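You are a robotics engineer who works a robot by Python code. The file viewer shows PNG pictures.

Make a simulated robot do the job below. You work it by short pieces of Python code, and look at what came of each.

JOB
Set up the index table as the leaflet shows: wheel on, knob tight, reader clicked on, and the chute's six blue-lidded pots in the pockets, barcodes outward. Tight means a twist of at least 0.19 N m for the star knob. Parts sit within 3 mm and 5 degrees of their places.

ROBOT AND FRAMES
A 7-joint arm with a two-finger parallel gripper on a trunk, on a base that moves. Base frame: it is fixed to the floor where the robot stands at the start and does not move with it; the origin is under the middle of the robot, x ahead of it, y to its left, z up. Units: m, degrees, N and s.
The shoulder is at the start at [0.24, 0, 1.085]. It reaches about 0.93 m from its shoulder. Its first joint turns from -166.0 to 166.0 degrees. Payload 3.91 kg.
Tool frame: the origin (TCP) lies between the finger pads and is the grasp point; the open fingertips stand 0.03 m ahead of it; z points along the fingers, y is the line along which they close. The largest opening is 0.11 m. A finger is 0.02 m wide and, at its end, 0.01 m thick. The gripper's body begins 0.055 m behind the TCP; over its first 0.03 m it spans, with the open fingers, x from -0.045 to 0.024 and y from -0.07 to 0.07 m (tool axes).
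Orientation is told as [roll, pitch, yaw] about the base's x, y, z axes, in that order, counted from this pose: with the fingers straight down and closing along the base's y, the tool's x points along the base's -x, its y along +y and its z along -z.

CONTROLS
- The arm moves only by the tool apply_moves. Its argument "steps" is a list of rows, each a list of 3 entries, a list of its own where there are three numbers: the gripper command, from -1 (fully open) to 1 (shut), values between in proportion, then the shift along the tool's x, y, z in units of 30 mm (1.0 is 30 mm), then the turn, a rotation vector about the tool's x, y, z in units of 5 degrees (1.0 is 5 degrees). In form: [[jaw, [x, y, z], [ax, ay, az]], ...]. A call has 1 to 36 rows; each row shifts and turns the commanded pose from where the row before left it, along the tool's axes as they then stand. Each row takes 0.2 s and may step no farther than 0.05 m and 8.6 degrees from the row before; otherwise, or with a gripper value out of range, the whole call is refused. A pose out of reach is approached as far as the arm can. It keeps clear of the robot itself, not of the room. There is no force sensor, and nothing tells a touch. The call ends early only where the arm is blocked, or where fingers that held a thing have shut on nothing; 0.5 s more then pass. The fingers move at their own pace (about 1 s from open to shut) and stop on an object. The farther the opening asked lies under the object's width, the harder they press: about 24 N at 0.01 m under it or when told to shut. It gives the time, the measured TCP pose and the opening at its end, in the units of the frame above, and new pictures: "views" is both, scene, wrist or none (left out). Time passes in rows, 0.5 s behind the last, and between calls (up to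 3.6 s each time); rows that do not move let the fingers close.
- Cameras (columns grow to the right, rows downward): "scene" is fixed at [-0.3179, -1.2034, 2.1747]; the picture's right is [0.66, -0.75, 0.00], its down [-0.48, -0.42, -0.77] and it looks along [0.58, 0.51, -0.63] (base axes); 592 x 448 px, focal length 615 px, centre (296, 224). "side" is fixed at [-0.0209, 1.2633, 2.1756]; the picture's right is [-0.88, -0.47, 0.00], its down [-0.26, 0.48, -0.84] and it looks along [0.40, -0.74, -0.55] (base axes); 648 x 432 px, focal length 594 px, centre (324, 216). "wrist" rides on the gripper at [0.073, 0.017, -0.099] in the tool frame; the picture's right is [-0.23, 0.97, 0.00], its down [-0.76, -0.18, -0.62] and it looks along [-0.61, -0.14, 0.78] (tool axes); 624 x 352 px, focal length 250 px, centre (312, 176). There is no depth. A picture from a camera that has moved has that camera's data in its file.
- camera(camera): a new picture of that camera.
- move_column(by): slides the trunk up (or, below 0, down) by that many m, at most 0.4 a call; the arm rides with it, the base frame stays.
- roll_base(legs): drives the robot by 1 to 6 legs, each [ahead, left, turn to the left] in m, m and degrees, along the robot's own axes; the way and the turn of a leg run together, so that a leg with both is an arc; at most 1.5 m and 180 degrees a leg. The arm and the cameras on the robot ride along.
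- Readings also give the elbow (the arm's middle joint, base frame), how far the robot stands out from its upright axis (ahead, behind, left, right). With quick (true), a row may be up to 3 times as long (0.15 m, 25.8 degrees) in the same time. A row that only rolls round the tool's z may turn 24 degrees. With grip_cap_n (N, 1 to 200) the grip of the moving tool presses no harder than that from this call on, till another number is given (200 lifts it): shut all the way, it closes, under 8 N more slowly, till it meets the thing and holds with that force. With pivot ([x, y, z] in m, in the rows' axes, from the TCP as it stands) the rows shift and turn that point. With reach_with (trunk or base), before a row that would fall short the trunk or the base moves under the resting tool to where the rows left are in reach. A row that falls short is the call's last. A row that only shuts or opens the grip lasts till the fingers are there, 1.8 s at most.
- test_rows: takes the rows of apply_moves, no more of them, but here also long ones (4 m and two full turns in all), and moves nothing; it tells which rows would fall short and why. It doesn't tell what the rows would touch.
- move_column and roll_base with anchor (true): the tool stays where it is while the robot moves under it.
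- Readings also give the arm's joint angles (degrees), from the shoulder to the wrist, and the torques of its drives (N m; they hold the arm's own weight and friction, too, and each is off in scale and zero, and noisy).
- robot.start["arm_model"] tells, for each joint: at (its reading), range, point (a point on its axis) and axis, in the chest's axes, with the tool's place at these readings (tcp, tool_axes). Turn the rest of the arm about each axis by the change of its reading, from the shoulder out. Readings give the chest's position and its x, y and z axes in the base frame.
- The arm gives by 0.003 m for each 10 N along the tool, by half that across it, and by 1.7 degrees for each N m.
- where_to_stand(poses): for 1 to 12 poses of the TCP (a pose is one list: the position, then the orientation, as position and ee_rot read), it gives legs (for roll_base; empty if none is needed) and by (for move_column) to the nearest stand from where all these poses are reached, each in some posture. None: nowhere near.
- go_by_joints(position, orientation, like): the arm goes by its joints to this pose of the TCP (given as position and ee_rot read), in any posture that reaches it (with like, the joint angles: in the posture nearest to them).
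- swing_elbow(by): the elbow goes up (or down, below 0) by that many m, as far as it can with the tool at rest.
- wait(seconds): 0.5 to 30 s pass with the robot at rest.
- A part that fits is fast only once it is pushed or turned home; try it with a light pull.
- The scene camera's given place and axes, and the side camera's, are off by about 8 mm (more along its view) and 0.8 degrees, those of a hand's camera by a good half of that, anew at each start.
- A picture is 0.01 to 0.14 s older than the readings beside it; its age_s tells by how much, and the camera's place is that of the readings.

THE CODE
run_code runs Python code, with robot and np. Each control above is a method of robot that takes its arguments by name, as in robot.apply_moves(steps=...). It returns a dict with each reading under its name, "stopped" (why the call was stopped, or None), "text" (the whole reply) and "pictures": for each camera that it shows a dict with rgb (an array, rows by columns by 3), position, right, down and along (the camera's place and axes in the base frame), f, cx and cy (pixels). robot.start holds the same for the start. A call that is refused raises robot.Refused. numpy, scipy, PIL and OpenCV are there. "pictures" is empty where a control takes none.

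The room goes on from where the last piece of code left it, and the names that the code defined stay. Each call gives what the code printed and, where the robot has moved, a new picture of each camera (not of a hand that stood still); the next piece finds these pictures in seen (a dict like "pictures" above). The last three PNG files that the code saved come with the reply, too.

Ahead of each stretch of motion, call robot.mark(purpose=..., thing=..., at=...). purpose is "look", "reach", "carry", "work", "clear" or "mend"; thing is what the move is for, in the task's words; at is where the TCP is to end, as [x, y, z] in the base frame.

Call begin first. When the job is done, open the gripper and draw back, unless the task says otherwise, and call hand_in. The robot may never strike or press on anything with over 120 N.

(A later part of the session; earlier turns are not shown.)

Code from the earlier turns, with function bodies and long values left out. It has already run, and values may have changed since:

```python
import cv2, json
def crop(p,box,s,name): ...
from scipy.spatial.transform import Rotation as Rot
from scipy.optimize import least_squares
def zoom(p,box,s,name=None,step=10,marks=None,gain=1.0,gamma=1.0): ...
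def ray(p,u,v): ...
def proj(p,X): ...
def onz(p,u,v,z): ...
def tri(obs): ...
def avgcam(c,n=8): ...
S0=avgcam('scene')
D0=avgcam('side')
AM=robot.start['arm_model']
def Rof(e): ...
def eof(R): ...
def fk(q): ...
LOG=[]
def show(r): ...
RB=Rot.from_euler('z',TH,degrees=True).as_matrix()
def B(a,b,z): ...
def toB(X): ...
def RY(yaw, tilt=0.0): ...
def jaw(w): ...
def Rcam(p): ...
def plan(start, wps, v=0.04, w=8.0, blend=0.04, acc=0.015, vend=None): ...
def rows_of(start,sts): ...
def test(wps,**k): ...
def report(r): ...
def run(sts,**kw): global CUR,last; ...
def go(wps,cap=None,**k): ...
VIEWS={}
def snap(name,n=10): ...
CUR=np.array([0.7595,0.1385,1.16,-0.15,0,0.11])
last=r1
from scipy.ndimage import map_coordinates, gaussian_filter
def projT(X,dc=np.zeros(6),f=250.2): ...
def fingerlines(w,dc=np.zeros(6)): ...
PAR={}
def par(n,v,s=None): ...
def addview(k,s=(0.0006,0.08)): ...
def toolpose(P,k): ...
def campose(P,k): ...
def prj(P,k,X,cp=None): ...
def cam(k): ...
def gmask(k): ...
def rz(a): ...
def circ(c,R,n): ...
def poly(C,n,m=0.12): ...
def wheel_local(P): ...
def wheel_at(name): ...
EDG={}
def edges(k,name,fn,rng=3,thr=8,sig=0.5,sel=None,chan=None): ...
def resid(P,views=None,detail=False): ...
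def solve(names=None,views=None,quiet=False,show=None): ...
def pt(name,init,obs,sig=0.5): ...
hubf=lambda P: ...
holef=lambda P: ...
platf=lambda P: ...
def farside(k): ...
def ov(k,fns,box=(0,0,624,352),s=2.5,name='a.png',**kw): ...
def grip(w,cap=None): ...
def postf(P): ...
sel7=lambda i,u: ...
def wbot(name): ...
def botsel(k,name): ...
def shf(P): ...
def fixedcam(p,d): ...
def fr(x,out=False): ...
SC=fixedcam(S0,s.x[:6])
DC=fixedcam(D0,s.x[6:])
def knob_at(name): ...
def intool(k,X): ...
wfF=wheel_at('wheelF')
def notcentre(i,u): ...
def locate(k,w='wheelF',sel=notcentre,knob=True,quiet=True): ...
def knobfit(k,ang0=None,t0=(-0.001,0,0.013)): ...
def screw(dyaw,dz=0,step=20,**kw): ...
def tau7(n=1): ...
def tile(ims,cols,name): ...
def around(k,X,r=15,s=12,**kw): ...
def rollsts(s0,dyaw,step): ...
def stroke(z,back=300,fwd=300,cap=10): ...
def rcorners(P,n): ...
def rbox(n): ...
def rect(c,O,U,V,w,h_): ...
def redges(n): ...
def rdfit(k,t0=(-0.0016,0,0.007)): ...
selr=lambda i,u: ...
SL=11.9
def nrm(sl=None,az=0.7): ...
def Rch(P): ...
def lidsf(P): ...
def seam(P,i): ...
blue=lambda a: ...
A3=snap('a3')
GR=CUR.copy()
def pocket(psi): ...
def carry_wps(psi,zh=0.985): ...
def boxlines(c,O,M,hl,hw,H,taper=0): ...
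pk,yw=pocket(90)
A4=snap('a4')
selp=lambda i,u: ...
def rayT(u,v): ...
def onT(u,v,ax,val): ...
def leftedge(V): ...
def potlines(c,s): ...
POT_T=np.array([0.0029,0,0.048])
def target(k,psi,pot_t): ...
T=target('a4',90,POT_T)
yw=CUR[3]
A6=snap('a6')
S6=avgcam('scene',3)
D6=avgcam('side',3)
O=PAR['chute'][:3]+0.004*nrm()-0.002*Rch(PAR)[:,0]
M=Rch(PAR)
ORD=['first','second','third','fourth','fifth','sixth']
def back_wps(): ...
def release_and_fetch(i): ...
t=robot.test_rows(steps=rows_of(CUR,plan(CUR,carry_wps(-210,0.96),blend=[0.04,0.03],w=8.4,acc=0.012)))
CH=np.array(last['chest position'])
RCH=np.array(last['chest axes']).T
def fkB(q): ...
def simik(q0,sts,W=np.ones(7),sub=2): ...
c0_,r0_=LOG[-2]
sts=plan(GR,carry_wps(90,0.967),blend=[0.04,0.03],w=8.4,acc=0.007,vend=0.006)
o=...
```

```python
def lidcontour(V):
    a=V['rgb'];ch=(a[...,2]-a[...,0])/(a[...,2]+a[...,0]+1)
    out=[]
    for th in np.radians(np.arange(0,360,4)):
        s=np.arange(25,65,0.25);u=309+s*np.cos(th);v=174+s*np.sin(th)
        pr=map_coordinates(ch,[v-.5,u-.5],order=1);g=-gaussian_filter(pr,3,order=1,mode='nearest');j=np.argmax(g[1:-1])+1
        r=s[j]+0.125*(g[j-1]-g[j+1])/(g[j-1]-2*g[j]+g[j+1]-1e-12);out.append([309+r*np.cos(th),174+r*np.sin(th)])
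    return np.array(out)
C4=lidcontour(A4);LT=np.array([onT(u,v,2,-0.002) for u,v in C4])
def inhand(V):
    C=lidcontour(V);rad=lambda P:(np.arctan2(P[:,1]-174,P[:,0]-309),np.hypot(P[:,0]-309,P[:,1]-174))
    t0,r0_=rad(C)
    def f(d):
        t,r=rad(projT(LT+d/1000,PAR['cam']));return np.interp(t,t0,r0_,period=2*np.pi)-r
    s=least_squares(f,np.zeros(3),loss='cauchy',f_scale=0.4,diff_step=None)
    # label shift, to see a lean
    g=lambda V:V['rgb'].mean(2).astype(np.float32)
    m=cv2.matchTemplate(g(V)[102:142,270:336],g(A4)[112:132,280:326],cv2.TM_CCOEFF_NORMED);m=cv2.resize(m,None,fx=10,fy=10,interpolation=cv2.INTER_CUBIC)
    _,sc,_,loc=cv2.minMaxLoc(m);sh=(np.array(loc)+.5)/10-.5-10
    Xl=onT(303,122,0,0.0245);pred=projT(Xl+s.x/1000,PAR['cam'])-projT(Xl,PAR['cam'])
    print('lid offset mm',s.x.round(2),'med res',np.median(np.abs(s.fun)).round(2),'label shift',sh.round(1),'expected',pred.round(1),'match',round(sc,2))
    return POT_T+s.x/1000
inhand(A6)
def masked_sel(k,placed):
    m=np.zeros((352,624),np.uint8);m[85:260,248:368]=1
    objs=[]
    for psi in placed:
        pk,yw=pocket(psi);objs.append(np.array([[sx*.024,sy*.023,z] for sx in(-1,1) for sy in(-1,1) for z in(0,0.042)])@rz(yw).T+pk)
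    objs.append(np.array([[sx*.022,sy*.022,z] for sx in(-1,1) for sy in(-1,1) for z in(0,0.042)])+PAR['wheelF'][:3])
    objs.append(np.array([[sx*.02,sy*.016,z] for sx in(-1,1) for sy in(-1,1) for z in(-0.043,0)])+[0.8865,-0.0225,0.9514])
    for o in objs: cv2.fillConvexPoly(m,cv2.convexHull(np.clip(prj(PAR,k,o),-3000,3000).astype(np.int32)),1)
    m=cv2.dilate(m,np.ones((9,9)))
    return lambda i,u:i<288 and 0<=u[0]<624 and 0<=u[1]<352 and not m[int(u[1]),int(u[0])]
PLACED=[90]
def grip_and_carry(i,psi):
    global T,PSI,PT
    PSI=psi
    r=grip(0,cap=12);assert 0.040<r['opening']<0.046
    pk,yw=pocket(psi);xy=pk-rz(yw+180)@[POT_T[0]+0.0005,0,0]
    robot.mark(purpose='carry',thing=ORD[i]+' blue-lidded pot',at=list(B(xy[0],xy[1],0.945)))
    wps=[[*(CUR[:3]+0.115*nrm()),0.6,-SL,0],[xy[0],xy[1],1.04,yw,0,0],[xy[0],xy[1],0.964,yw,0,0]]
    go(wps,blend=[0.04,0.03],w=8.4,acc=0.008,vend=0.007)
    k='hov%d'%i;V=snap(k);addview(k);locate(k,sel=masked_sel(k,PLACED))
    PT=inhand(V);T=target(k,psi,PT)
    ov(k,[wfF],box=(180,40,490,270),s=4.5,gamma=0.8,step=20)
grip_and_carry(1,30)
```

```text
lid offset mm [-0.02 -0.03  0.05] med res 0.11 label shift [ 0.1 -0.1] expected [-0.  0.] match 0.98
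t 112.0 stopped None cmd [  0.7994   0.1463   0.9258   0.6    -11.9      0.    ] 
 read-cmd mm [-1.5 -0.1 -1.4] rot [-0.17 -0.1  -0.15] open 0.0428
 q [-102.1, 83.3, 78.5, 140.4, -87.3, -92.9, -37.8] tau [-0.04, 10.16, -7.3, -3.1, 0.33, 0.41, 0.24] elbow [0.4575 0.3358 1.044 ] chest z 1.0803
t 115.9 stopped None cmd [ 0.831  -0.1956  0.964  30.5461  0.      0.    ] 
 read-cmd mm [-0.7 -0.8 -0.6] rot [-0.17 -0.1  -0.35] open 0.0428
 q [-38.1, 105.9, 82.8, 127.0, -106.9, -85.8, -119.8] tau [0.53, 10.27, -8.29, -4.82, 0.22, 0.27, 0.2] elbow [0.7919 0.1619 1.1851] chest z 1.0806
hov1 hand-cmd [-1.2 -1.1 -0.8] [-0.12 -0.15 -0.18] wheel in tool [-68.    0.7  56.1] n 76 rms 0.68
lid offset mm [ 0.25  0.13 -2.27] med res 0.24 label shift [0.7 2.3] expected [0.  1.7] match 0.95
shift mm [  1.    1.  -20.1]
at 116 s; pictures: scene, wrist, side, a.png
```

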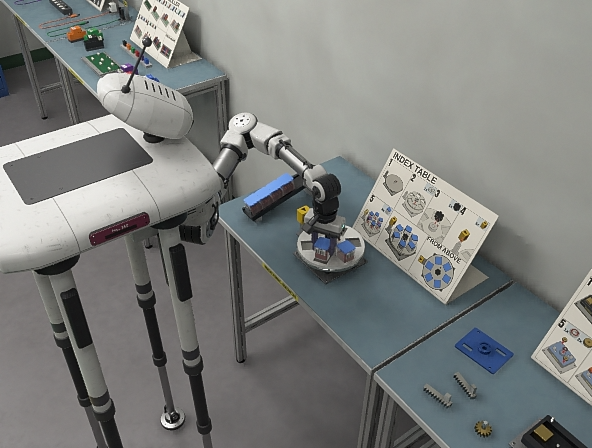

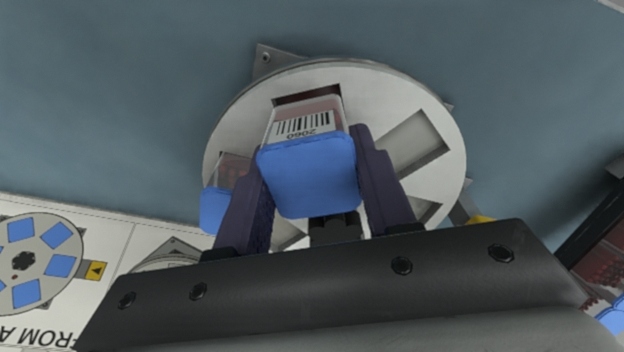

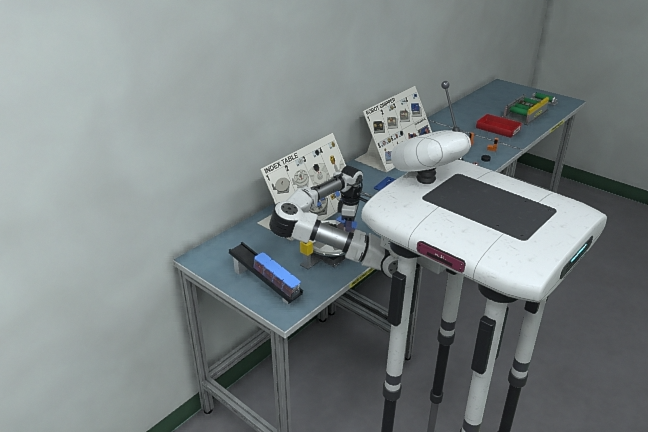

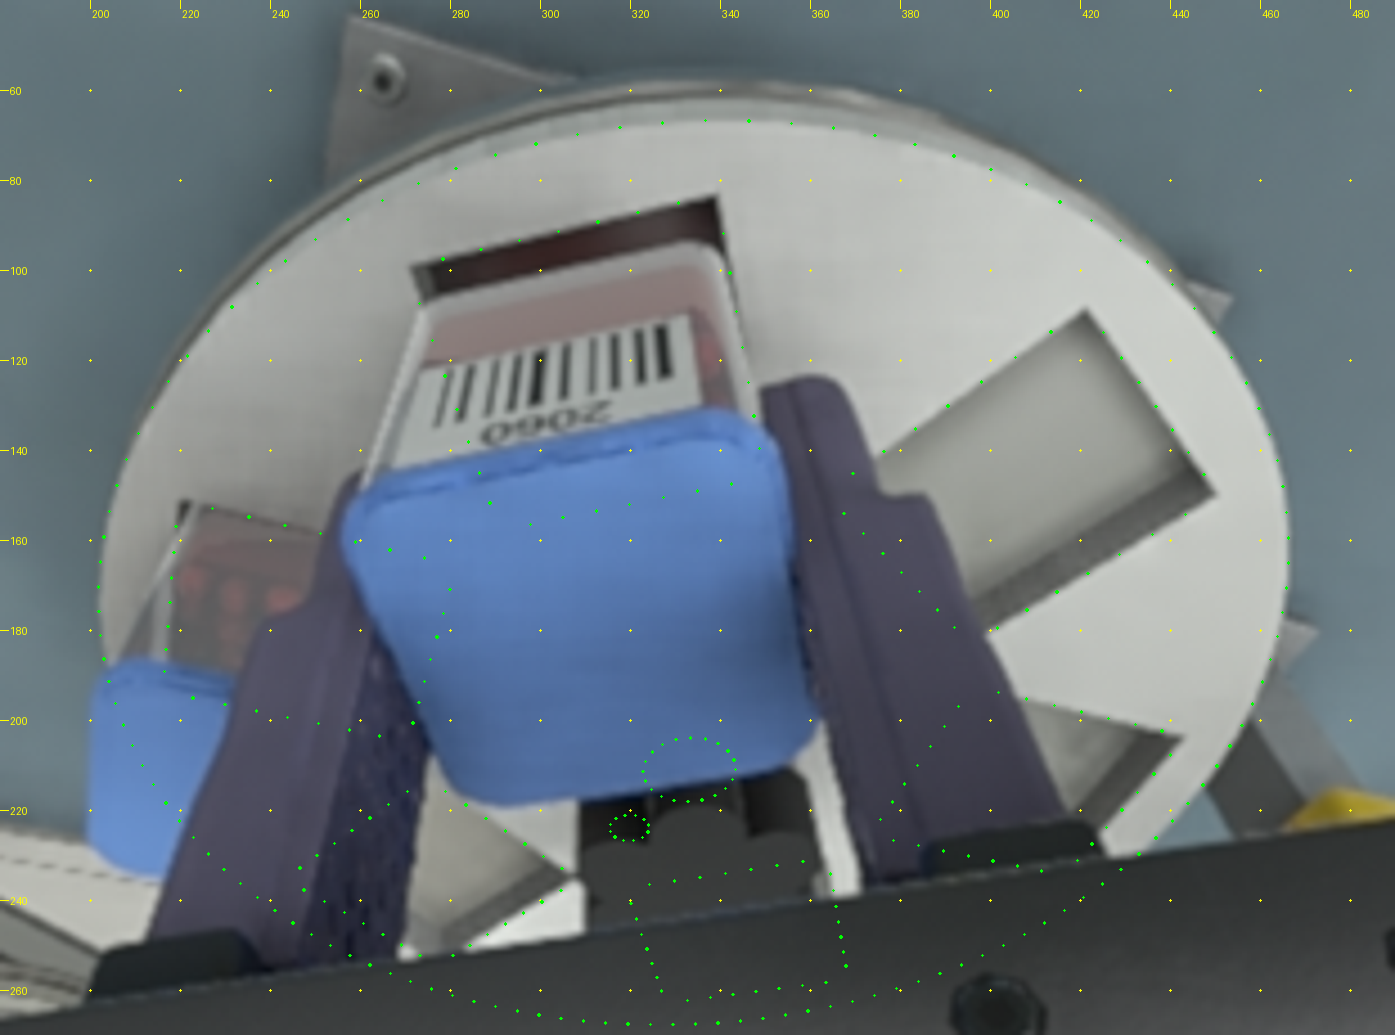

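```python
def lower(i,adj=(0,0,0)):
    t=T+np.array(adj);yw=CUR[3]
    go([[t[0],t[1],t[2]+0.014,yw,0,0],[t[0],t[1],t[2]-0.0005,yw,0,0]],v=0.006,blend=0.002,acc=0.005,vend=0.003)
    k='set%d'%i;V=snap(k);addview(k);locate(k,sel=masked_sel(k,PLACED))
    pt_=inhand(V);p,R=toolpose(PAR,k);e=p+R@pt_-(pocket(PSI)[0]-[0,0,0.0098])
    print('pot bottom minus pocket floor, mm',np.round(1000*e,1))
    ov(k,[wfF],box=(180,40,490,270),s=3.5,gamma=0.8,step=20,name='b.png')
    return e
e=lower(1,(-0.0003,-0.0001,0.0003))
```

```text
t 117.2 stopped None cmd [ 0.8317 -0.1947  0.9437 30.5461  0.      0.    ] 
 read-cmd mm [-2.2 -3.3  5.7] rot [-0.16 -0.32 -0.45] open 0.0435
 q [-37.9, 104.8, 84.7, 127.7, -104.7, -84.9, -120.3] tau [-1.7, 8.66, -2.98, -5.32, 1.39, -0.07, 0.24] elbow [0.7938 0.1648 1.1763] chest z 1.0803
set1 hand-cmd [-2.3 -2.3  4.8] [-0.02 -0.23 -0.23] wheel in tool [-68.4   0.8  41.5] n 61 rms 0.6
lid offset mm [ 1.7   0.18 -4.35] med res 0.82 label shift [1.2 2.6] expected [-0.8  0.9] match 0.82
pot bottom minus pocket floor, mm [-2.6 -1.9  7.4]
at 117 s; pictures: scene, wrist, side, b.png
```

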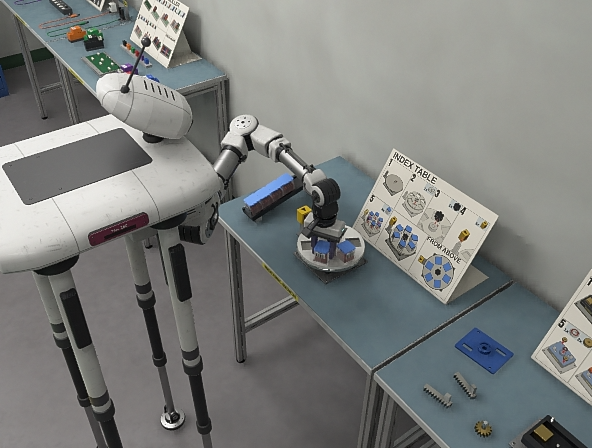

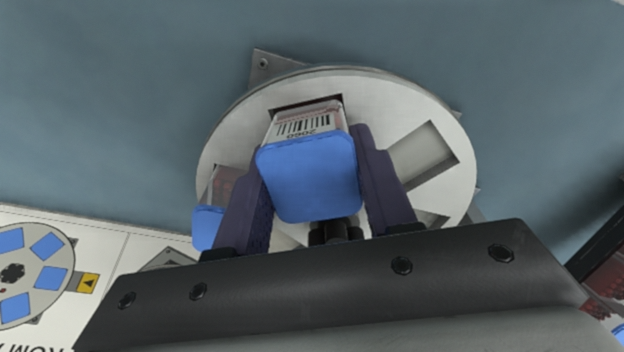

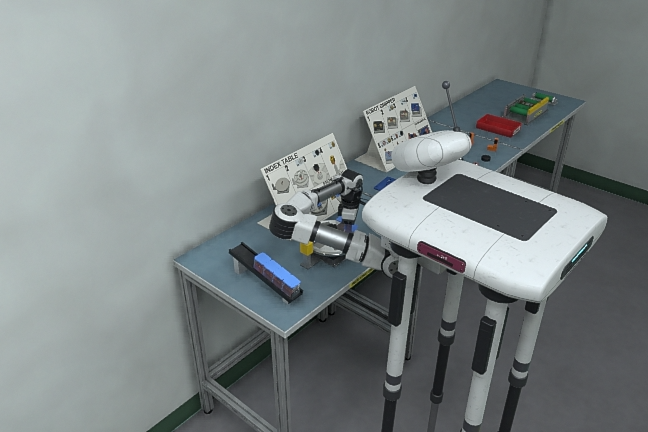

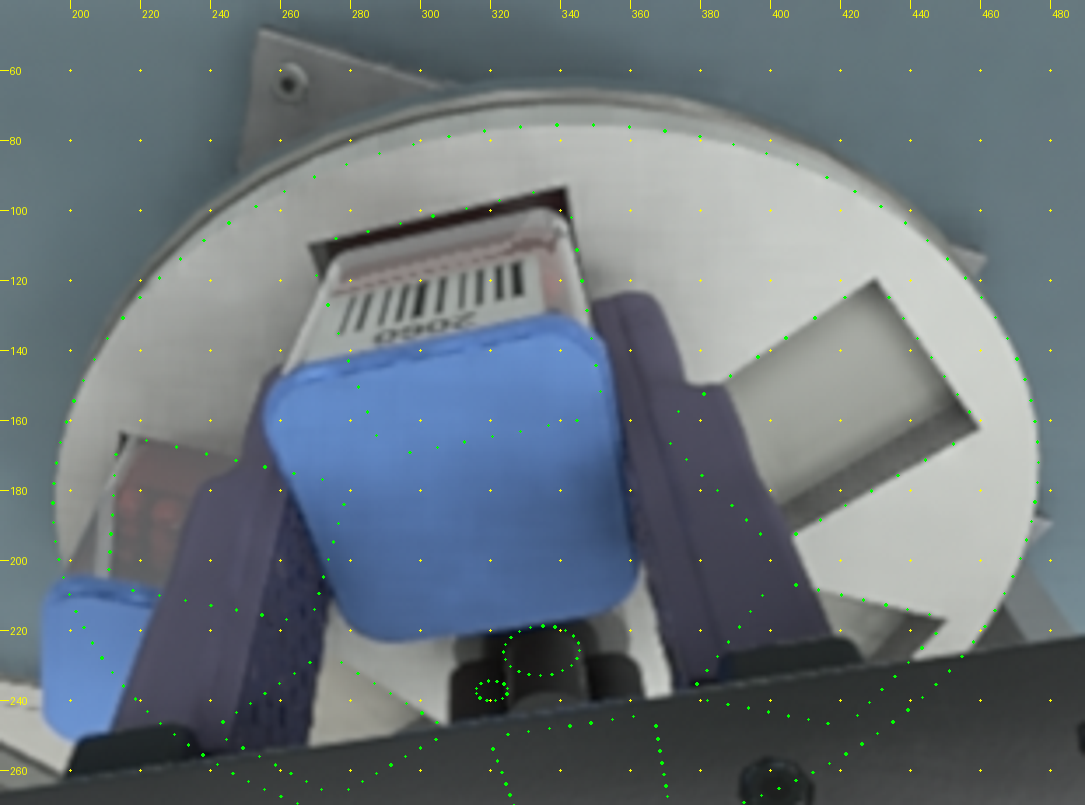

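```python
tile([zoom(VIEWS[k],(250,80,370,230),6.5,gamma=0.9) for k in('a4','hov1','a5','set1')],2,'a.png')
S7=avgcam('scene',3);zoom(S7,(300,225,365,275),16,'b.png',step=5)
```

```text
scene noise 0.5372575607716737
at 117 s; pictures: a.png, b.png
```

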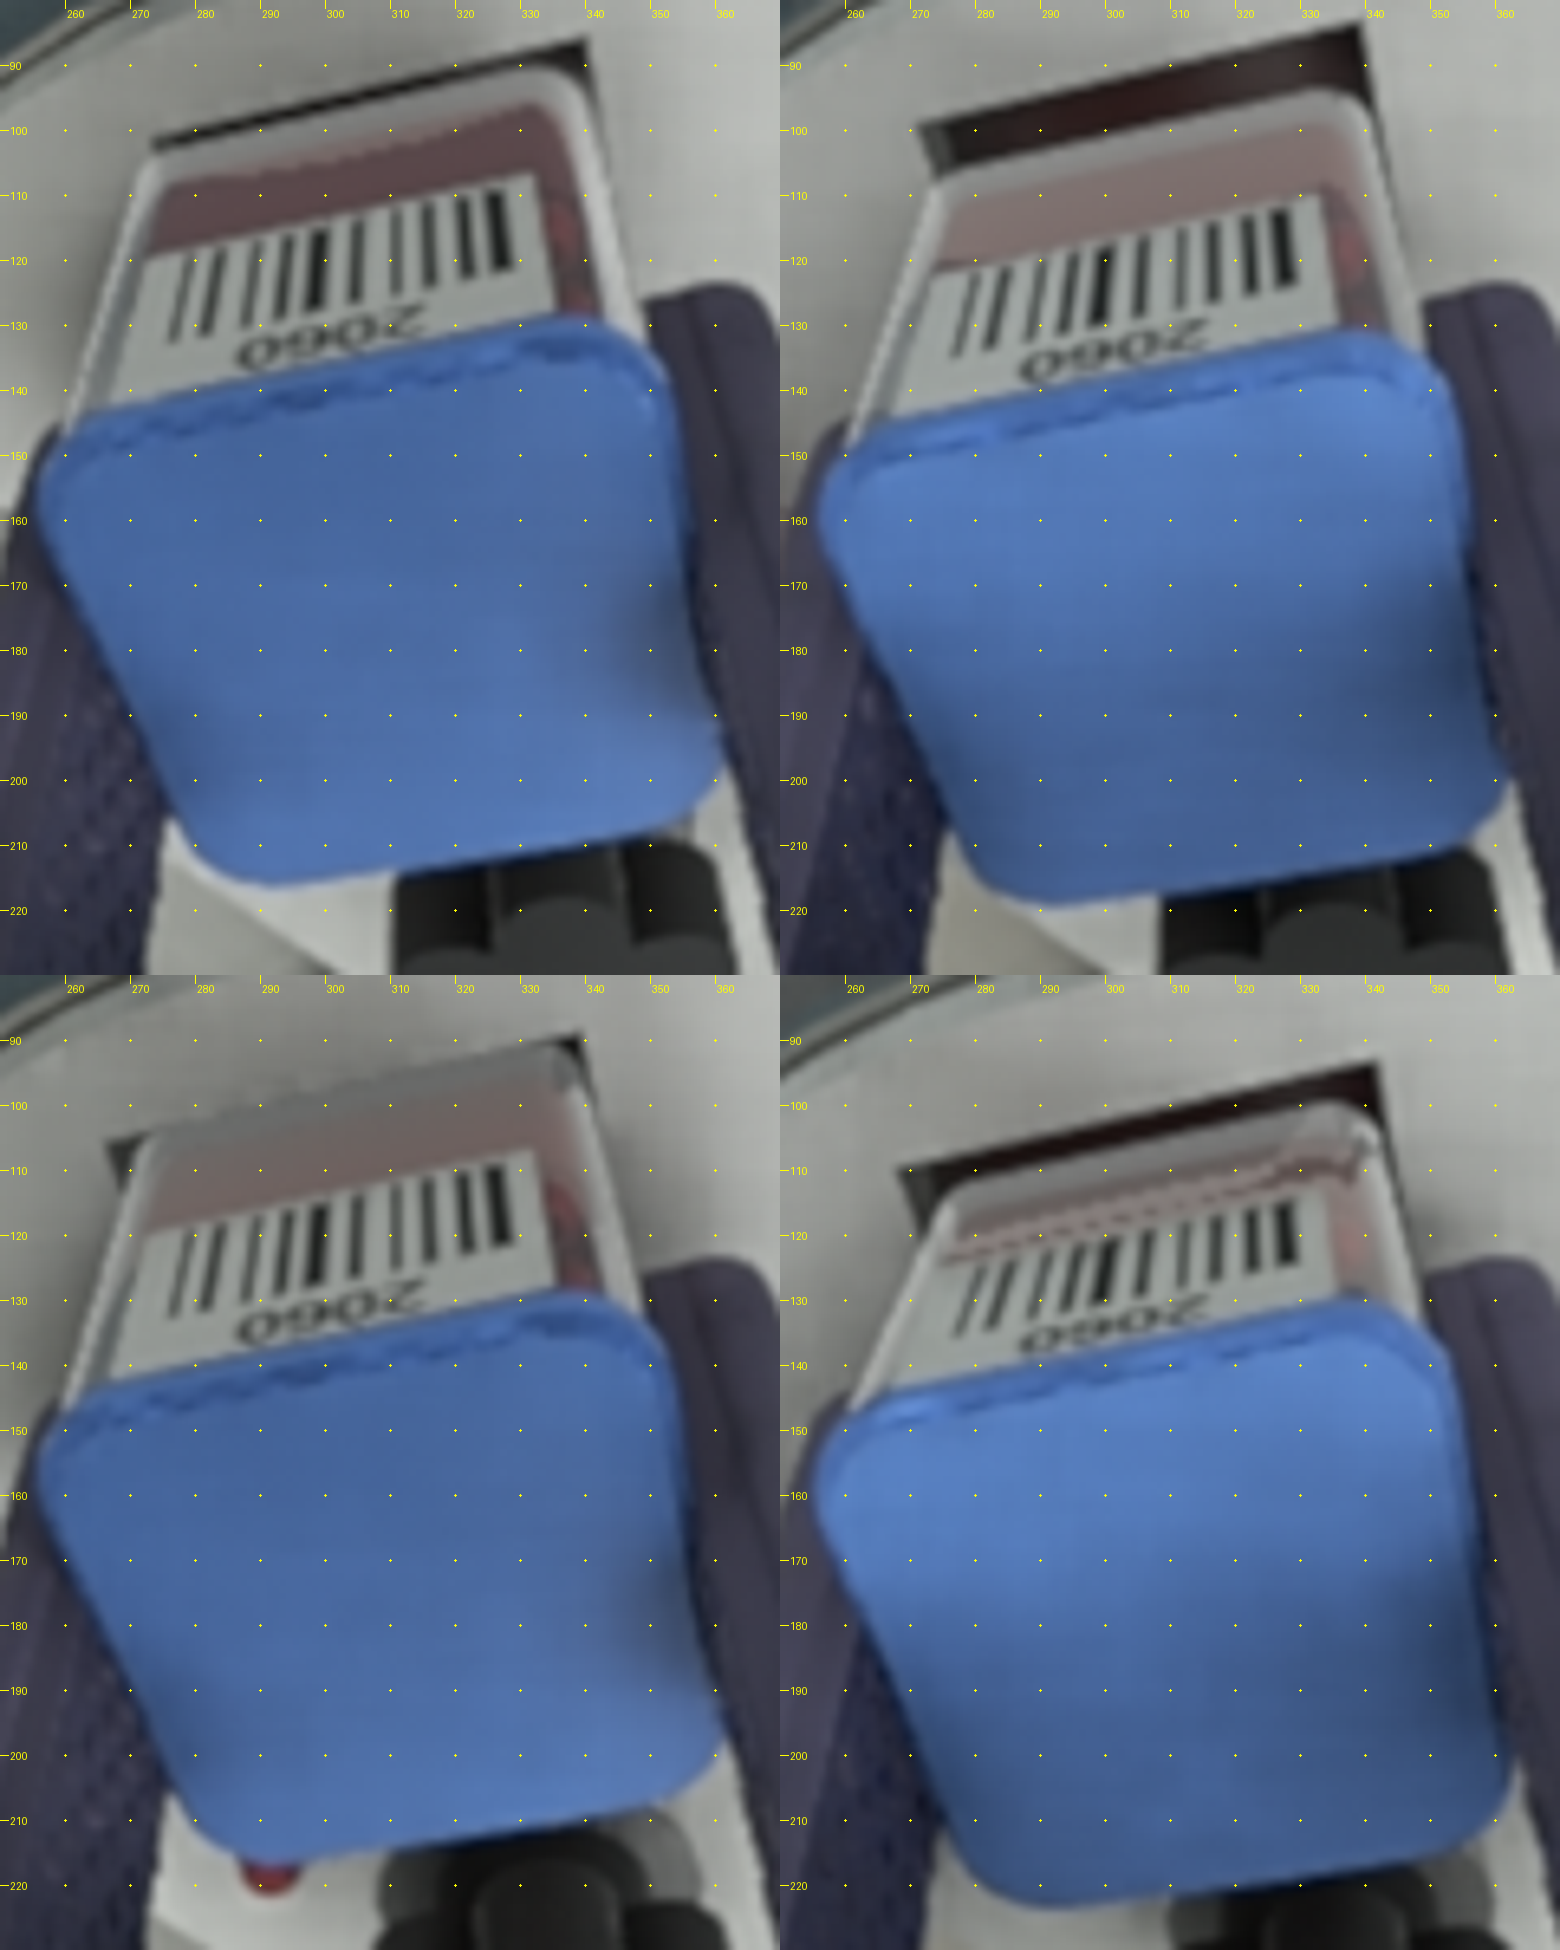

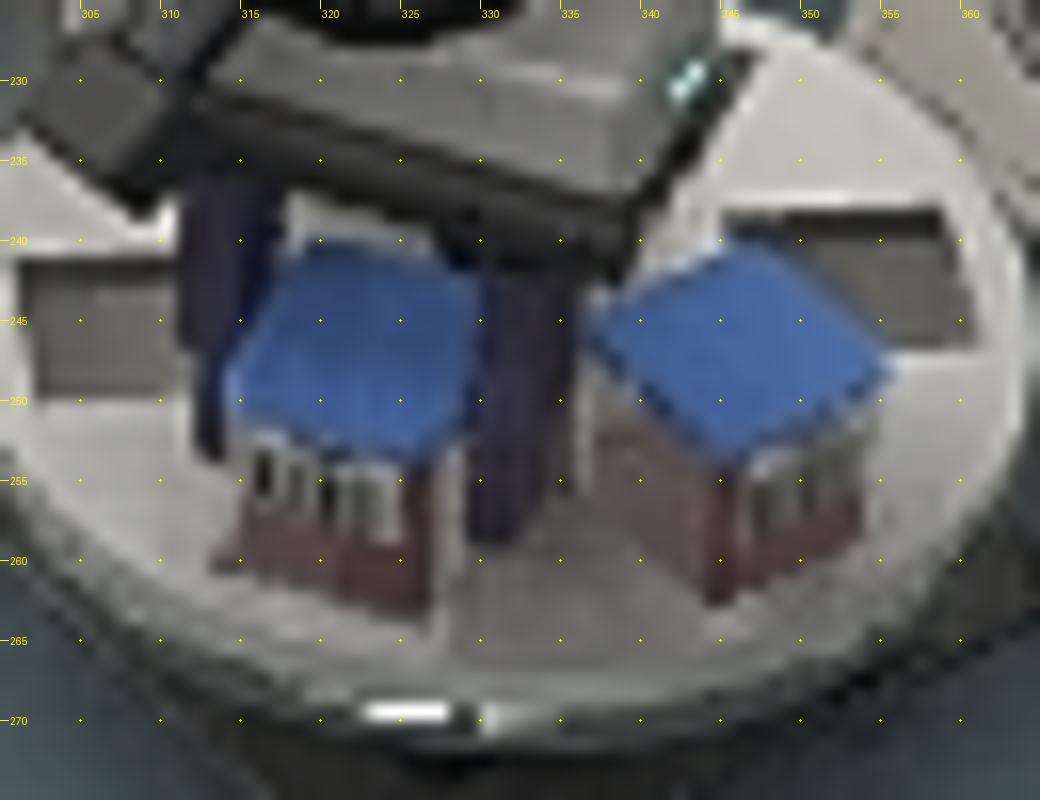

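```python
print('foot edge',onT(305,96.3,2,0.0477),'sides',onT(272,106,0,0.0225),onT(340.3,95,2,0.046),'upper sides',onT(261,141,0,0.0235),onT(348.5,128,2,0.008))
def footedge(V,rows):
    a=V['rgb'].mean(2);out=[]
    for u in range(284,326,4):
        v0=rows+(305-u)*0.232;s=np.arange(-4,4.01,0.25)+v0
        pr=map_coordinates(a,[s-.5,0*s+u-.5],order=1);g=gaussian_filter(pr,2,order=1,mode='nearest');j=np.argmax(g)
        out.append([u,s[j]])
    return np.array(out)
F4=footedge(A4,97);FT=np.array([onT(u,v,2,0.0477) for u,v in F4]);print(FT.mean(0))
uu,vv=np.meshgrid(np.arange(278,330,1.),np.arange(-1,16,1.));vv=vv+113.3+(305-uu)*0.21
def onface(u,v):
    X=onT(u,v,0,0.0245)
    for i in range(3): X=onT(u,v,0,0.0240+0.03*(0.0477-X[2]))
    return X
LB=np.array([onface(u,v) for u,v in zip(uu.ravel(),vv.ravel())]);print('label z',LB[:,2].min(),LB[:,2].max())
def samp(V,uv,s):
    x=map_coordinates(gaussian_filter(V['rgb'].mean(2),s),[uv[:,1]-.5,uv[:,0]-.5],order=1);return (x-x.mean())/x.std()
CEN=np.array([0.0029,0,0.0477])
def inhand2(V,foot=True):
    C=lidcontour(V);rad=lambda P:(np.arctan2(P[:,1]-174,P[:,0]-309),np.hypot(P[:,0]-309,P[:,1]-174));t0,r0_=rad(C)
    def mv(X,d): return (X-CEN)@Rot.from_euler('yx',d[3:],degrees=True).as_matrix().T+CEN+d[:3]/1000
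    d=np.zeros(5);F=None
    for s in(2,1,0.6,0.6):
        ref=samp(A4,projT(LB,PAR['cam']),s);G=gaussian_filter(V['rgb'].mean(2),s)
        def f(d):
            t,r=rad(projT(mv(LT,d),PAR['cam']));r1=(np.interp(t,t0,r0_,period=2*np.pi)-r)/0.3
            uv=projT(mv(LB,d),PAR['cam']);x=map_coordinates(G,[uv[:,1]-.5,uv[:,0]-.5],order=1);r2=((x-x.mean())/x.std()-ref)/0.4
            r3=[]
            if F is not None:
                q=projT(mv(FT,d),PAR['cam']);r3=(np.polyval(np.polyfit(q[:,0],q[:,1],1),F[:,0])-F[:,1])/0.25
            return np.r_[r1,r2,r3,d[4]/0.3,d[1]/0.3]
        so=least_squares(f,d,loss='soft_l1');d=so.x
        if foot and s<=1:
            q=projT(mv(FT,d),PAR['cam']);F=footedge(V,np.polyval(np.polyfit(q[:,0],q[:,1],1),305))
    print('foot offset mm',d[:3].round(2),'lean',d[3:].round(2),'res lid',np.median(np.abs(so.fun[:90])).round(2),'label',np.std(so.fun[90:90+len(LB)]).round(2),'foot',np.round(so.fun[90+len(LB):-2].mean() if foot else 0,2))
    return CEN+d[:3]/1000,d[3]
for k in('a4','hov1','set1'):
    pt_,ln=inhand2(VIEWS[k]);print(k,pt_,'pocket in tool',intool(k,pocket(90 if k=='a4' else 30)[0]))
for k in('a3','rel1','pre1'): print(k,inhand2(VIEWS[k],foot=False))
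addview('rel1');locate('rel1',sel=selp);print(intool('rel1',pocket(90)[0]))
```

```text
foot edge [0.0243 0.0011 0.0477] sides [ 0.0225 -0.0197  0.0493] [0.021 0.021 0.046] upper sides [ 0.0235 -0.0193  0.0069] [0.0202 0.0211 0.008 ]
[0.0243 0.0005 0.0477]
label z 0.006668068930115234 0.02537999322951512
foot offset mm [0. 0. 0.] lean [0. 0.] res lid 0.0 label 0.0 foot 0.0
a4 [0.0029 0.     0.0477] pocket in tool [-0.0009  0.0005  0.0595]
foot offset mm [-1.75  0.29 -1.25] lean [-1.37 -0.31] res lid 0.74 label 0.49 foot -0.26
hov1 [0.0011 0.0003 0.0464] pocket in tool [0.0018 0.0005 0.0561]
foot offset mm [-4.91  0.22 -3.21] lean [-5.71 -0.17] res lid 1.47 label 0.71 foot -1.02
set1 [-0.002   0.0002  0.0445] pocket in tool [0.0014 0.0005 0.0413]
foot offset mm [-0.04 -0.21 -0.26] lean [-0.27  0.36] res lid 1.06 label 0.85 foot 0
a3 (array([ 0.0029, -0.0002,  0.0474]), np.float64(-0.2685105343471941))
foot offset mm [ 0.07  0.03 -0.91] lean [ 0.28 -0.02] res lid 1.65 label 0.41 foot 0
rel1 (array([0.003 , 0.    , 0.0468]), np.float64(0.278705608895907))
foot offset mm [-1.76 -1.68 -0.94] lean [-1.77  0.52] res lid 2.22 label 0.94 foot 0
pre1 (array([ 0.0011, -0.0017,  0.0468]), np.float64(-1.7701661068529482))
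rel1 hand-cmd [1.7 1.3 0.7] [-1.41  0.12  1.25] wheel in tool [-65.7   0.3  36.8] n 72 rms 1.5
[0.004  0.0018 0.0386]
at 117 s; pictures: none, as the robot has not moved
```

```python
def pad(s): s=np.array(s,float);return np.r_[s,0.] if len(s)==6 else s
def RS(s): s=pad(s);return RY(s[3],s[4])@Rot.from_euler('y',s[6],degrees=True).as_matrix()
def plan(start,wps,v=0.04,w=8.0,blend=0.04,acc=0.015,vend=None):
    W=[pad(start)]+[pad(x) for x in wps]
    def L(d): return max(np.linalg.norm(d[:3])/v,np.hypot(d[3],abs(d[4])+abs(d[6]))/w,1e-9)
    pts=[W[0]]
    for i in range(1,len(W)-1):
        d0=W[i]-W[i-1];d1=W[i+1]-W[i]
        bl=blend[i-1] if hasattr(blend,'__len__') else blend
        f0=min(0.5,bl/v/L(d0));f1=min(0.5,bl/v/L(d1))
        A=W[i]-d0*f0;C=W[i]+d1*f1
        for t in np.linspace(0,1,15): pts.append((1-t)**2*A+2*t*(1-t)*W[i]+t*t*C)
    pts.append(W[-1]);pts=np.array(pts)
    s=np.r_[0,np.cumsum([L(d) for d in np.diff(pts,axis=0)])];k=acc/v
    for n in range(1,200):
        i=np.arange(n);prof=np.minimum(1,np.minimum((i+0.7)*k,(n-i-0.5)*(k if vend is None else vend/v)))
        if prof.sum()>=s[-1]: break
    ss=np.cumsum(prof)/prof.sum()*s[-1]
    return np.array([np.interp(ss,s,pts[:,j]) for j in range(7)]).T
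def rows_of(start,sts):
    p=B(*start[:3]);R=RS(start);rows=[]
    for s in sts:
        p2=B(*s[:3]);R2=RS(s)
        rows.append([jaw(s[5]),[float(x) for x in R.T@(p2-p)/0.03],[float(x) for x in Rot.from_matrix(R.T@R2).as_rotvec(degrees=True)/5]])
        p,R=p2,R2
    return rows
def toolpose(P,k):
    c=VIEWS[k]['cmd'];d=P['v_'+k]
    return c[:3]+d[:3],Rot.from_rotvec(d[3:],degrees=True).as_matrix()@RB.T@RS(c)
def report(r):
    pb=toB(r['position']); dR=Rot.from_matrix(RB.T@Rof(r['ee_rot'])@RS(CUR).T@RB).as_rotvec(degrees=True)
    print('t',r['time'],'stopped',r['stopped'],'cmd',CUR,'\n read-cmd mm',np.round((pb-CUR[:3])*1000,1),'rot',np.round(dR,2),'open',r['opening'])
    print(' q',r['joint angles'],'tau',r['joint torques'],'elbow',toB(r['elbow']),'chest z',r['chest position'][2])
    if r['stopped'] or 'short' in r['text']: print(r['text'])
CUR=pad(CUR)
def measure(k):
    global T,PT,LN
    V=snap(k);addview(k);locate(k,sel=masked_sel(k,PLACED))
    PT,ln=inhand2(V);LN=-ln;p,R=toolpose(PAR,k);pk,yw=pocket(PSI)
    print('foot minus pocket mouth (out, side, up) mm',np.round(1000*rz(yw+180).T@(p+R@PT-pk),1))
    Rn=R@Rot.from_euler('y',LN-CUR[6],degrees=True).as_matrix()
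    d=pk-[0,0,0.0098]-(p+Rn@PT);T=CUR[:3]+d;print('shift mm',np.round(d*1000,1),'hand lean to',round(LN,2))
    ov(k,[wfF],box=(180,40,490,270),s=4.5,gamma=0.8,step=20)
pt_,ln=inhand2(VIEWS['set1']);pk,yw=pocket(30)
s=np.array([0,0,0,yw,0,0,-ln]);s[:3]=pk+[0,0,0.003]-RB.T@RS(s)@pt_-PAR['v_hov1'][:3];print(CUR,s)
robot.mark(purpose='mend',thing='second blue-lidded pot',at=list(B(*s[:3])))
mid=CUR.copy();mid[2]=s[2]-0.001
go([mid,s],v=0.005,w=2.5,blend=0.002,acc=0.005,vend=0.002)
measure('hov1b')
```

```text
foot offset mm [-4.91  0.22 -3.21] lean [-5.71 -0.17] res lid 1.47 label 0.71 foot -1.02
[ 0.8317 -0.1947  0.9437 30.5461  0.      0.      0.    ] [ 0.8315 -0.1951  0.9554 30.5461  0.      0.      5.7114]
t 118.6 stopped None cmd [ 0.8315 -0.1951  0.9554 30.5461  0.      0.      5.7114] 
 read-cmd mm [-0.6 -0.8 -0.6] rot [ 0.06 -0.1  -0.25] open 0.043
 q [-39.2, 103.0, 83.7, 125.3, -109.2, -85.1, -116.7] tau [0.81, 10.8, -8.18, -4.43, 0.03, 0.23, 0.27] elbow [0.7923 0.1723 1.1652] chest z 1.0804
hov1b hand-cmd [ 1.8 -0.5  0.5] [-0.69  0.53  0.93] wheel in tool [-69.6   0.5  41.1] n 59 rms 1.22
foot offset mm [-5.39  0.12 -3.85] lean [-6.53 -0.12] res lid 1.6 label 0.79 foot -1.36
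foot minus pocket mouth (out, side, up) mm [-2.9  1.4  4.9]
shift mm [ -2.7   0.1 -14.7] hand lean to 6.53
at 119 s; pictures: scene, wrist, side, a.png
```

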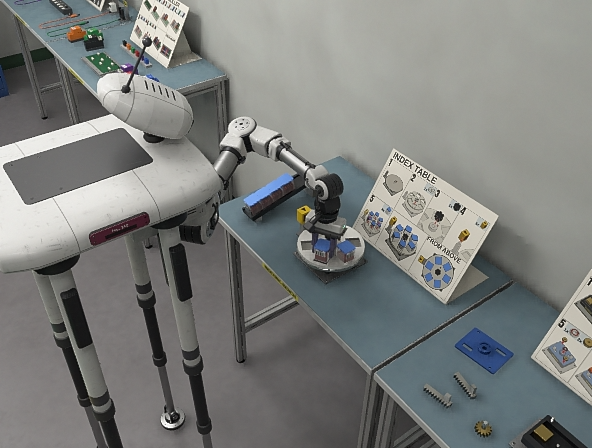

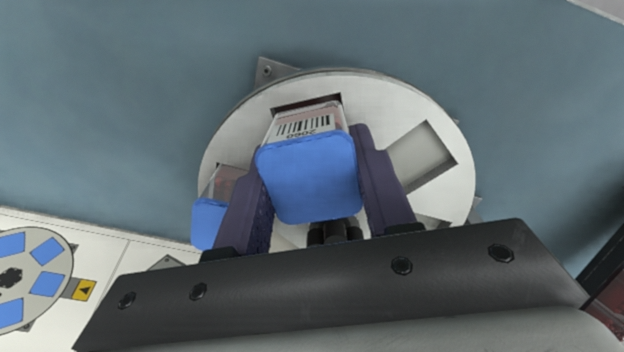

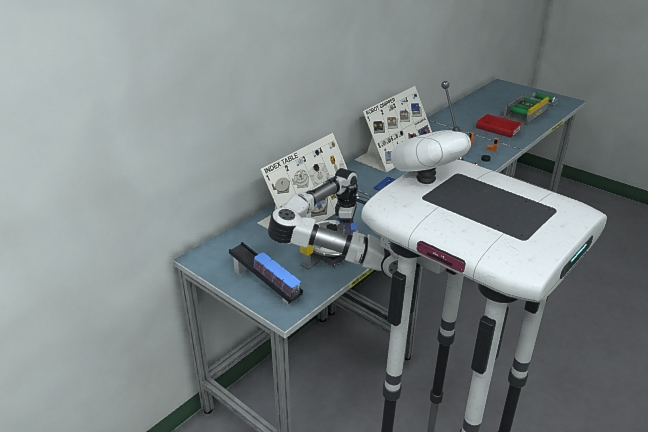

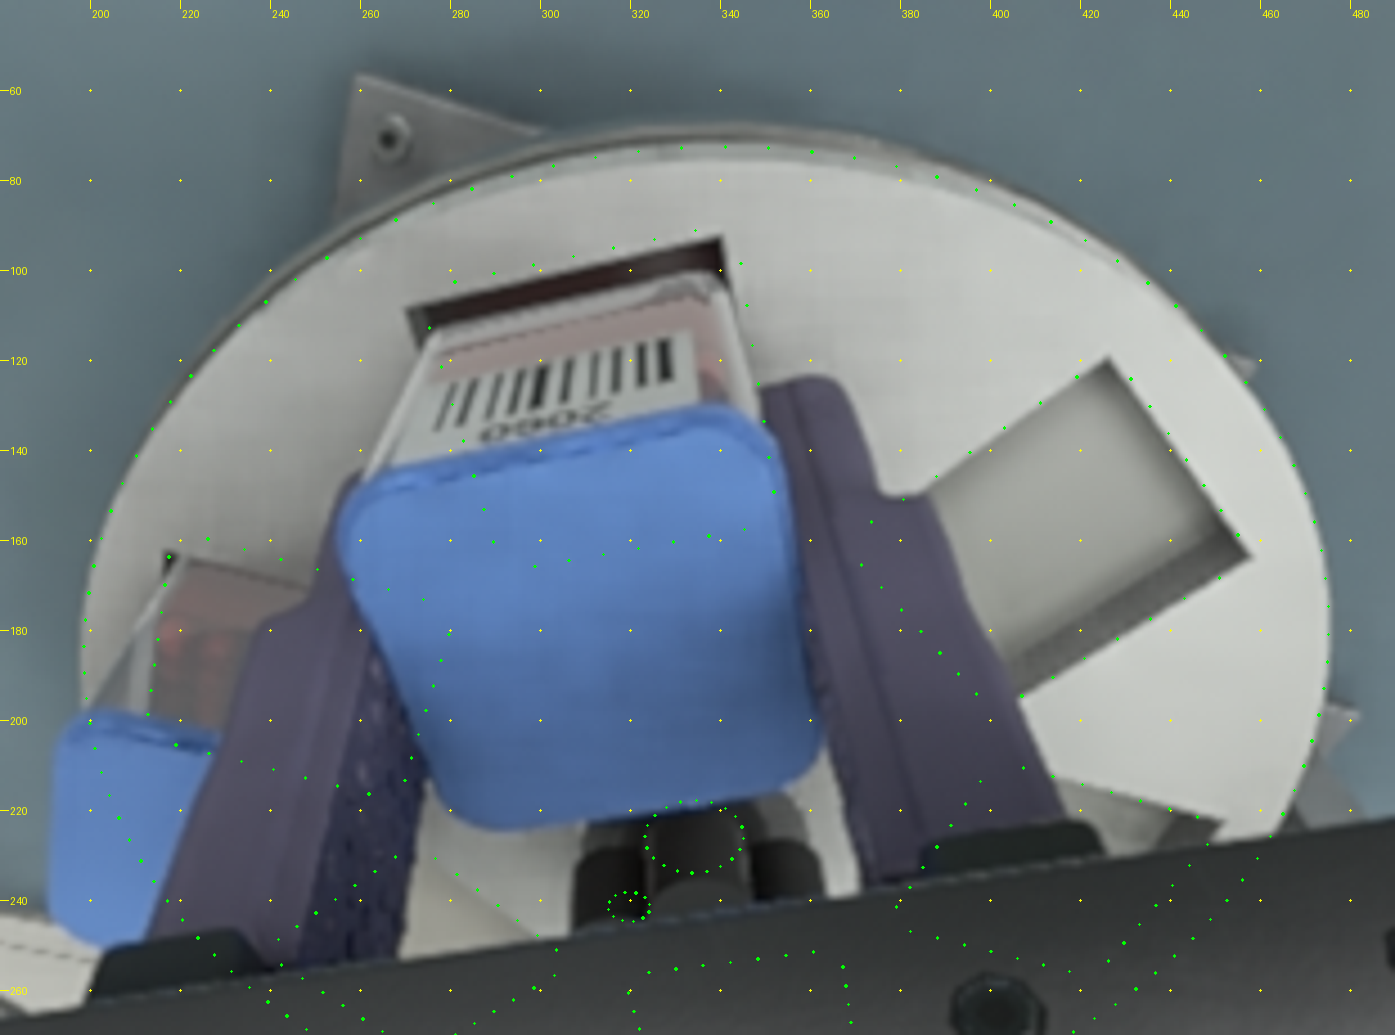

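```python
def masked_sel2(k,placed,pot=None):
    m=np.zeros((352,624),np.uint8);objs=[]
    for psi in placed:
        pk,yw=pocket(psi);objs.append(np.array([[sx*.024,sy*.023,z] for sx in(-1,1) for sy in(-1,1) for z in(0,0.042)])@rz(yw).T+pk)
    objs.append(np.array([[sx*.022,sy*.022,z] for sx in(-1,1) for sy in(-1,1) for z in(0,0.042)])+PAR['wheelF'][:3])
    objs.append(np.array([[sx*.02,sy*.016,z] for sx in(-1,1) for sy in(-1,1) for z in(-0.043,0)])+[0.8865,-0.0225,0.9514])
    for o in objs: cv2.fillConvexPoly(m,cv2.convexHull(np.clip(prj(PAR,k,o),-3000,3000).astype(np.int32)),1)
    m=cv2.dilate(m,np.ones((7,7)))
    if pot is not None:
        c,ln=pot;X=np.array([[sx*a,sy*b,z] for sx in(-1,1) for sy in(-1,1) for a,b,z in((.0213,.0203,0),(.023,.0225,-0.05))])@Rot.from_euler('y',ln,degrees=True).as_matrix().T+c
        m2=np.zeros_like(m);cv2.fillConvexPoly(m2,cv2.convexHull(projT(X,PAR['cam']).astype(np.int32)),1);m|=cv2.dilate(m2,np.ones((5,5)))
    return lambda i,u:i<288 and 0<=u[0]<624 and 0<=u[1]<352 and not m[int(u[1]),int(u[0])]
def locate2(k,pot=None):
    V=VIEWS[k];rd=toB(V['read']['position'])-V['cmd'][:3];best=None
    for off in([0,0,0],[.0015,0,0],[-.0015,0,0],[0,.0015,0],[0,-.0015,0]):
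        addview(k,(0.004,0.15));PAR['v_'+k]=np.r_[rd+off,0,0,-0.15];sel=masked_sel2(k,PLACED,pot)
        for rng in(2.5,1.5,1.2):
            edges(k,'wheelF',wfF,rng=rng,sel=sel,thr=5);solve(['v_'+k],views=[k],quiet=True)
        rr=resid(PAR,[k],True)[(k,'wheelF')];sc=np.exp(-rr**2).sum()
        if best is None or sc>best[0]: best=(sc,PAR['v_'+k].copy(),EDG[(k,'wheelF')],rr)
    PAR['v_'+k]=best[1];EDG[(k,'wheelF')]=best[2];rr=best[3]
    print(k,'hand-cmd',np.round(best[1][:3]*1000,1),np.round(best[1][3:],2),'n',len(rr),'rms',np.sqrt((rr**2).mean()).round(2))
def measure(k,new=True):
    global T,PT,LN
    V=snap(k) if new else VIEWS[k]
    PT,ln=inhand2(V);locate2(k,(PT,ln));LN=-ln;p,R=toolpose(PAR,k);pk,yw=pocket(PSI)
    print('foot minus pocket mouth (out, side, up) mm',np.round(1000*rz(yw+180).T@(p+R@PT-pk),1))
    Rn=R@Rot.from_euler('y',LN-CUR[6],degrees=True).as_matrix()
    d=pk-[0,0,0.0098]-(p+Rn@PT);T=CUR[:3]+d;print('shift mm',np.round(d*1000,1),'hand lean to',round(LN,2))
    M=Rot.from_euler('y',ln,degrees=True).as_matrix()
    ov(k,[wfF,((np.vstack([FT,LT[::2]])-CEN)@M.T+PT)@R.T+p],box=(180,40,490,270),s=4.5,gamma=0.8,step=20)
measure('hov1b',False)
pt_,ln=inhand2(VIEWS['set1']);locate2('set1',(pt_,ln));p,R=toolpose(PAR,'set1');pk,yw=pocket(30)
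M=Rot.from_euler('y',ln,degrees=True).as_matrix();print('stuck: back foot edge rel. pocket',np.round(1000*rz(yw+180).T@(p+R@(pt_+M@[-0.0213,0,0])-pk),1))
```

```text
foot offset mm [-5.39  0.12 -3.85] lean [-6.53 -0.12] res lid 1.6 label 0.79 foot -1.36
hov1b hand-cmd [-0.2 -0.4 -1.8] [ 0.07 -0.12 -0.14] n 72 rms 0.5
foot minus pocket mouth (out, side, up) mm [-1.9  0.   2.6]
shift mm [ -1.1  -0.6 -12.4] hand lean to 6.53
foot offset mm [-4.91  0.22 -3.21] lean [-5.71 -0.17] res lid 1.47 label 0.71 foot -1.02
set1 hand-cmd [-2.3 -2.5  5.1] [-0.07 -0.12 -0.16] n 80 rms 0.5
stuck: back foot edge rel. pocket [-24.5   0.5  -0.7]
at 119 s; pictures: a.png
```

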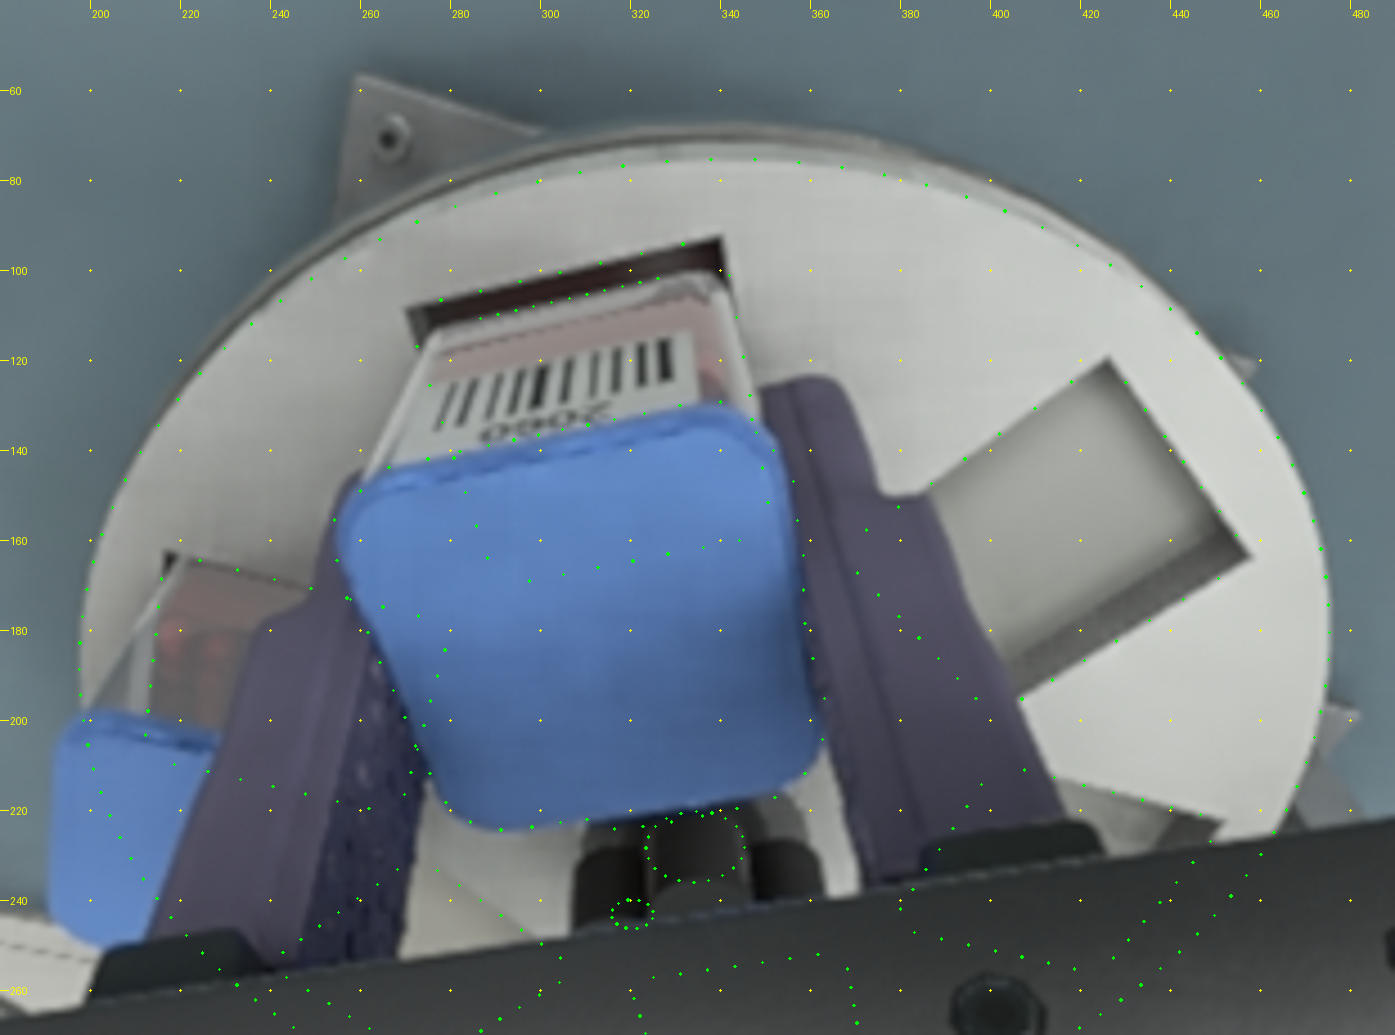

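```python
s=CUR.copy();s[:2]=T[:2];s[2]-=0.001;s[6]=LN
run([s,s])
measure('hov1c')
```

```text
t 119.1 stopped None cmd [ 0.8304 -0.1958  0.9544 30.5461  0.      0.      6.5323] 
 read-cmd mm [-1.7 -2.   0.1] rot [ 0.05  0.11 -0.26] open 0.043
 q [-39.2, 102.6, 83.6, 125.1, -109.9, -85.2, -116.4] tau [0.41, 10.42, -8.27, -4.97, -0.08, 0.2, 0.22] elbow [0.7932 0.1733 1.1632] chest z 1.0804
foot offset mm [-5.43  0.09 -3.89] lean [-6.6  -0.06] res lid 1.87 label 0.77 foot -1.35
hov1c hand-cmd [-1.1 -0.1 -0.6] [ 0.05 -0.04 -0.15] n 62 rms 0.51
foot minus pocket mouth (out, side, up) mm [ 0.6 -0.7  2.8]
shift mm [  1.   -0.3 -12.6] hand lean to 6.6
at 119 s; pictures: scene, wrist, side, a.png
```

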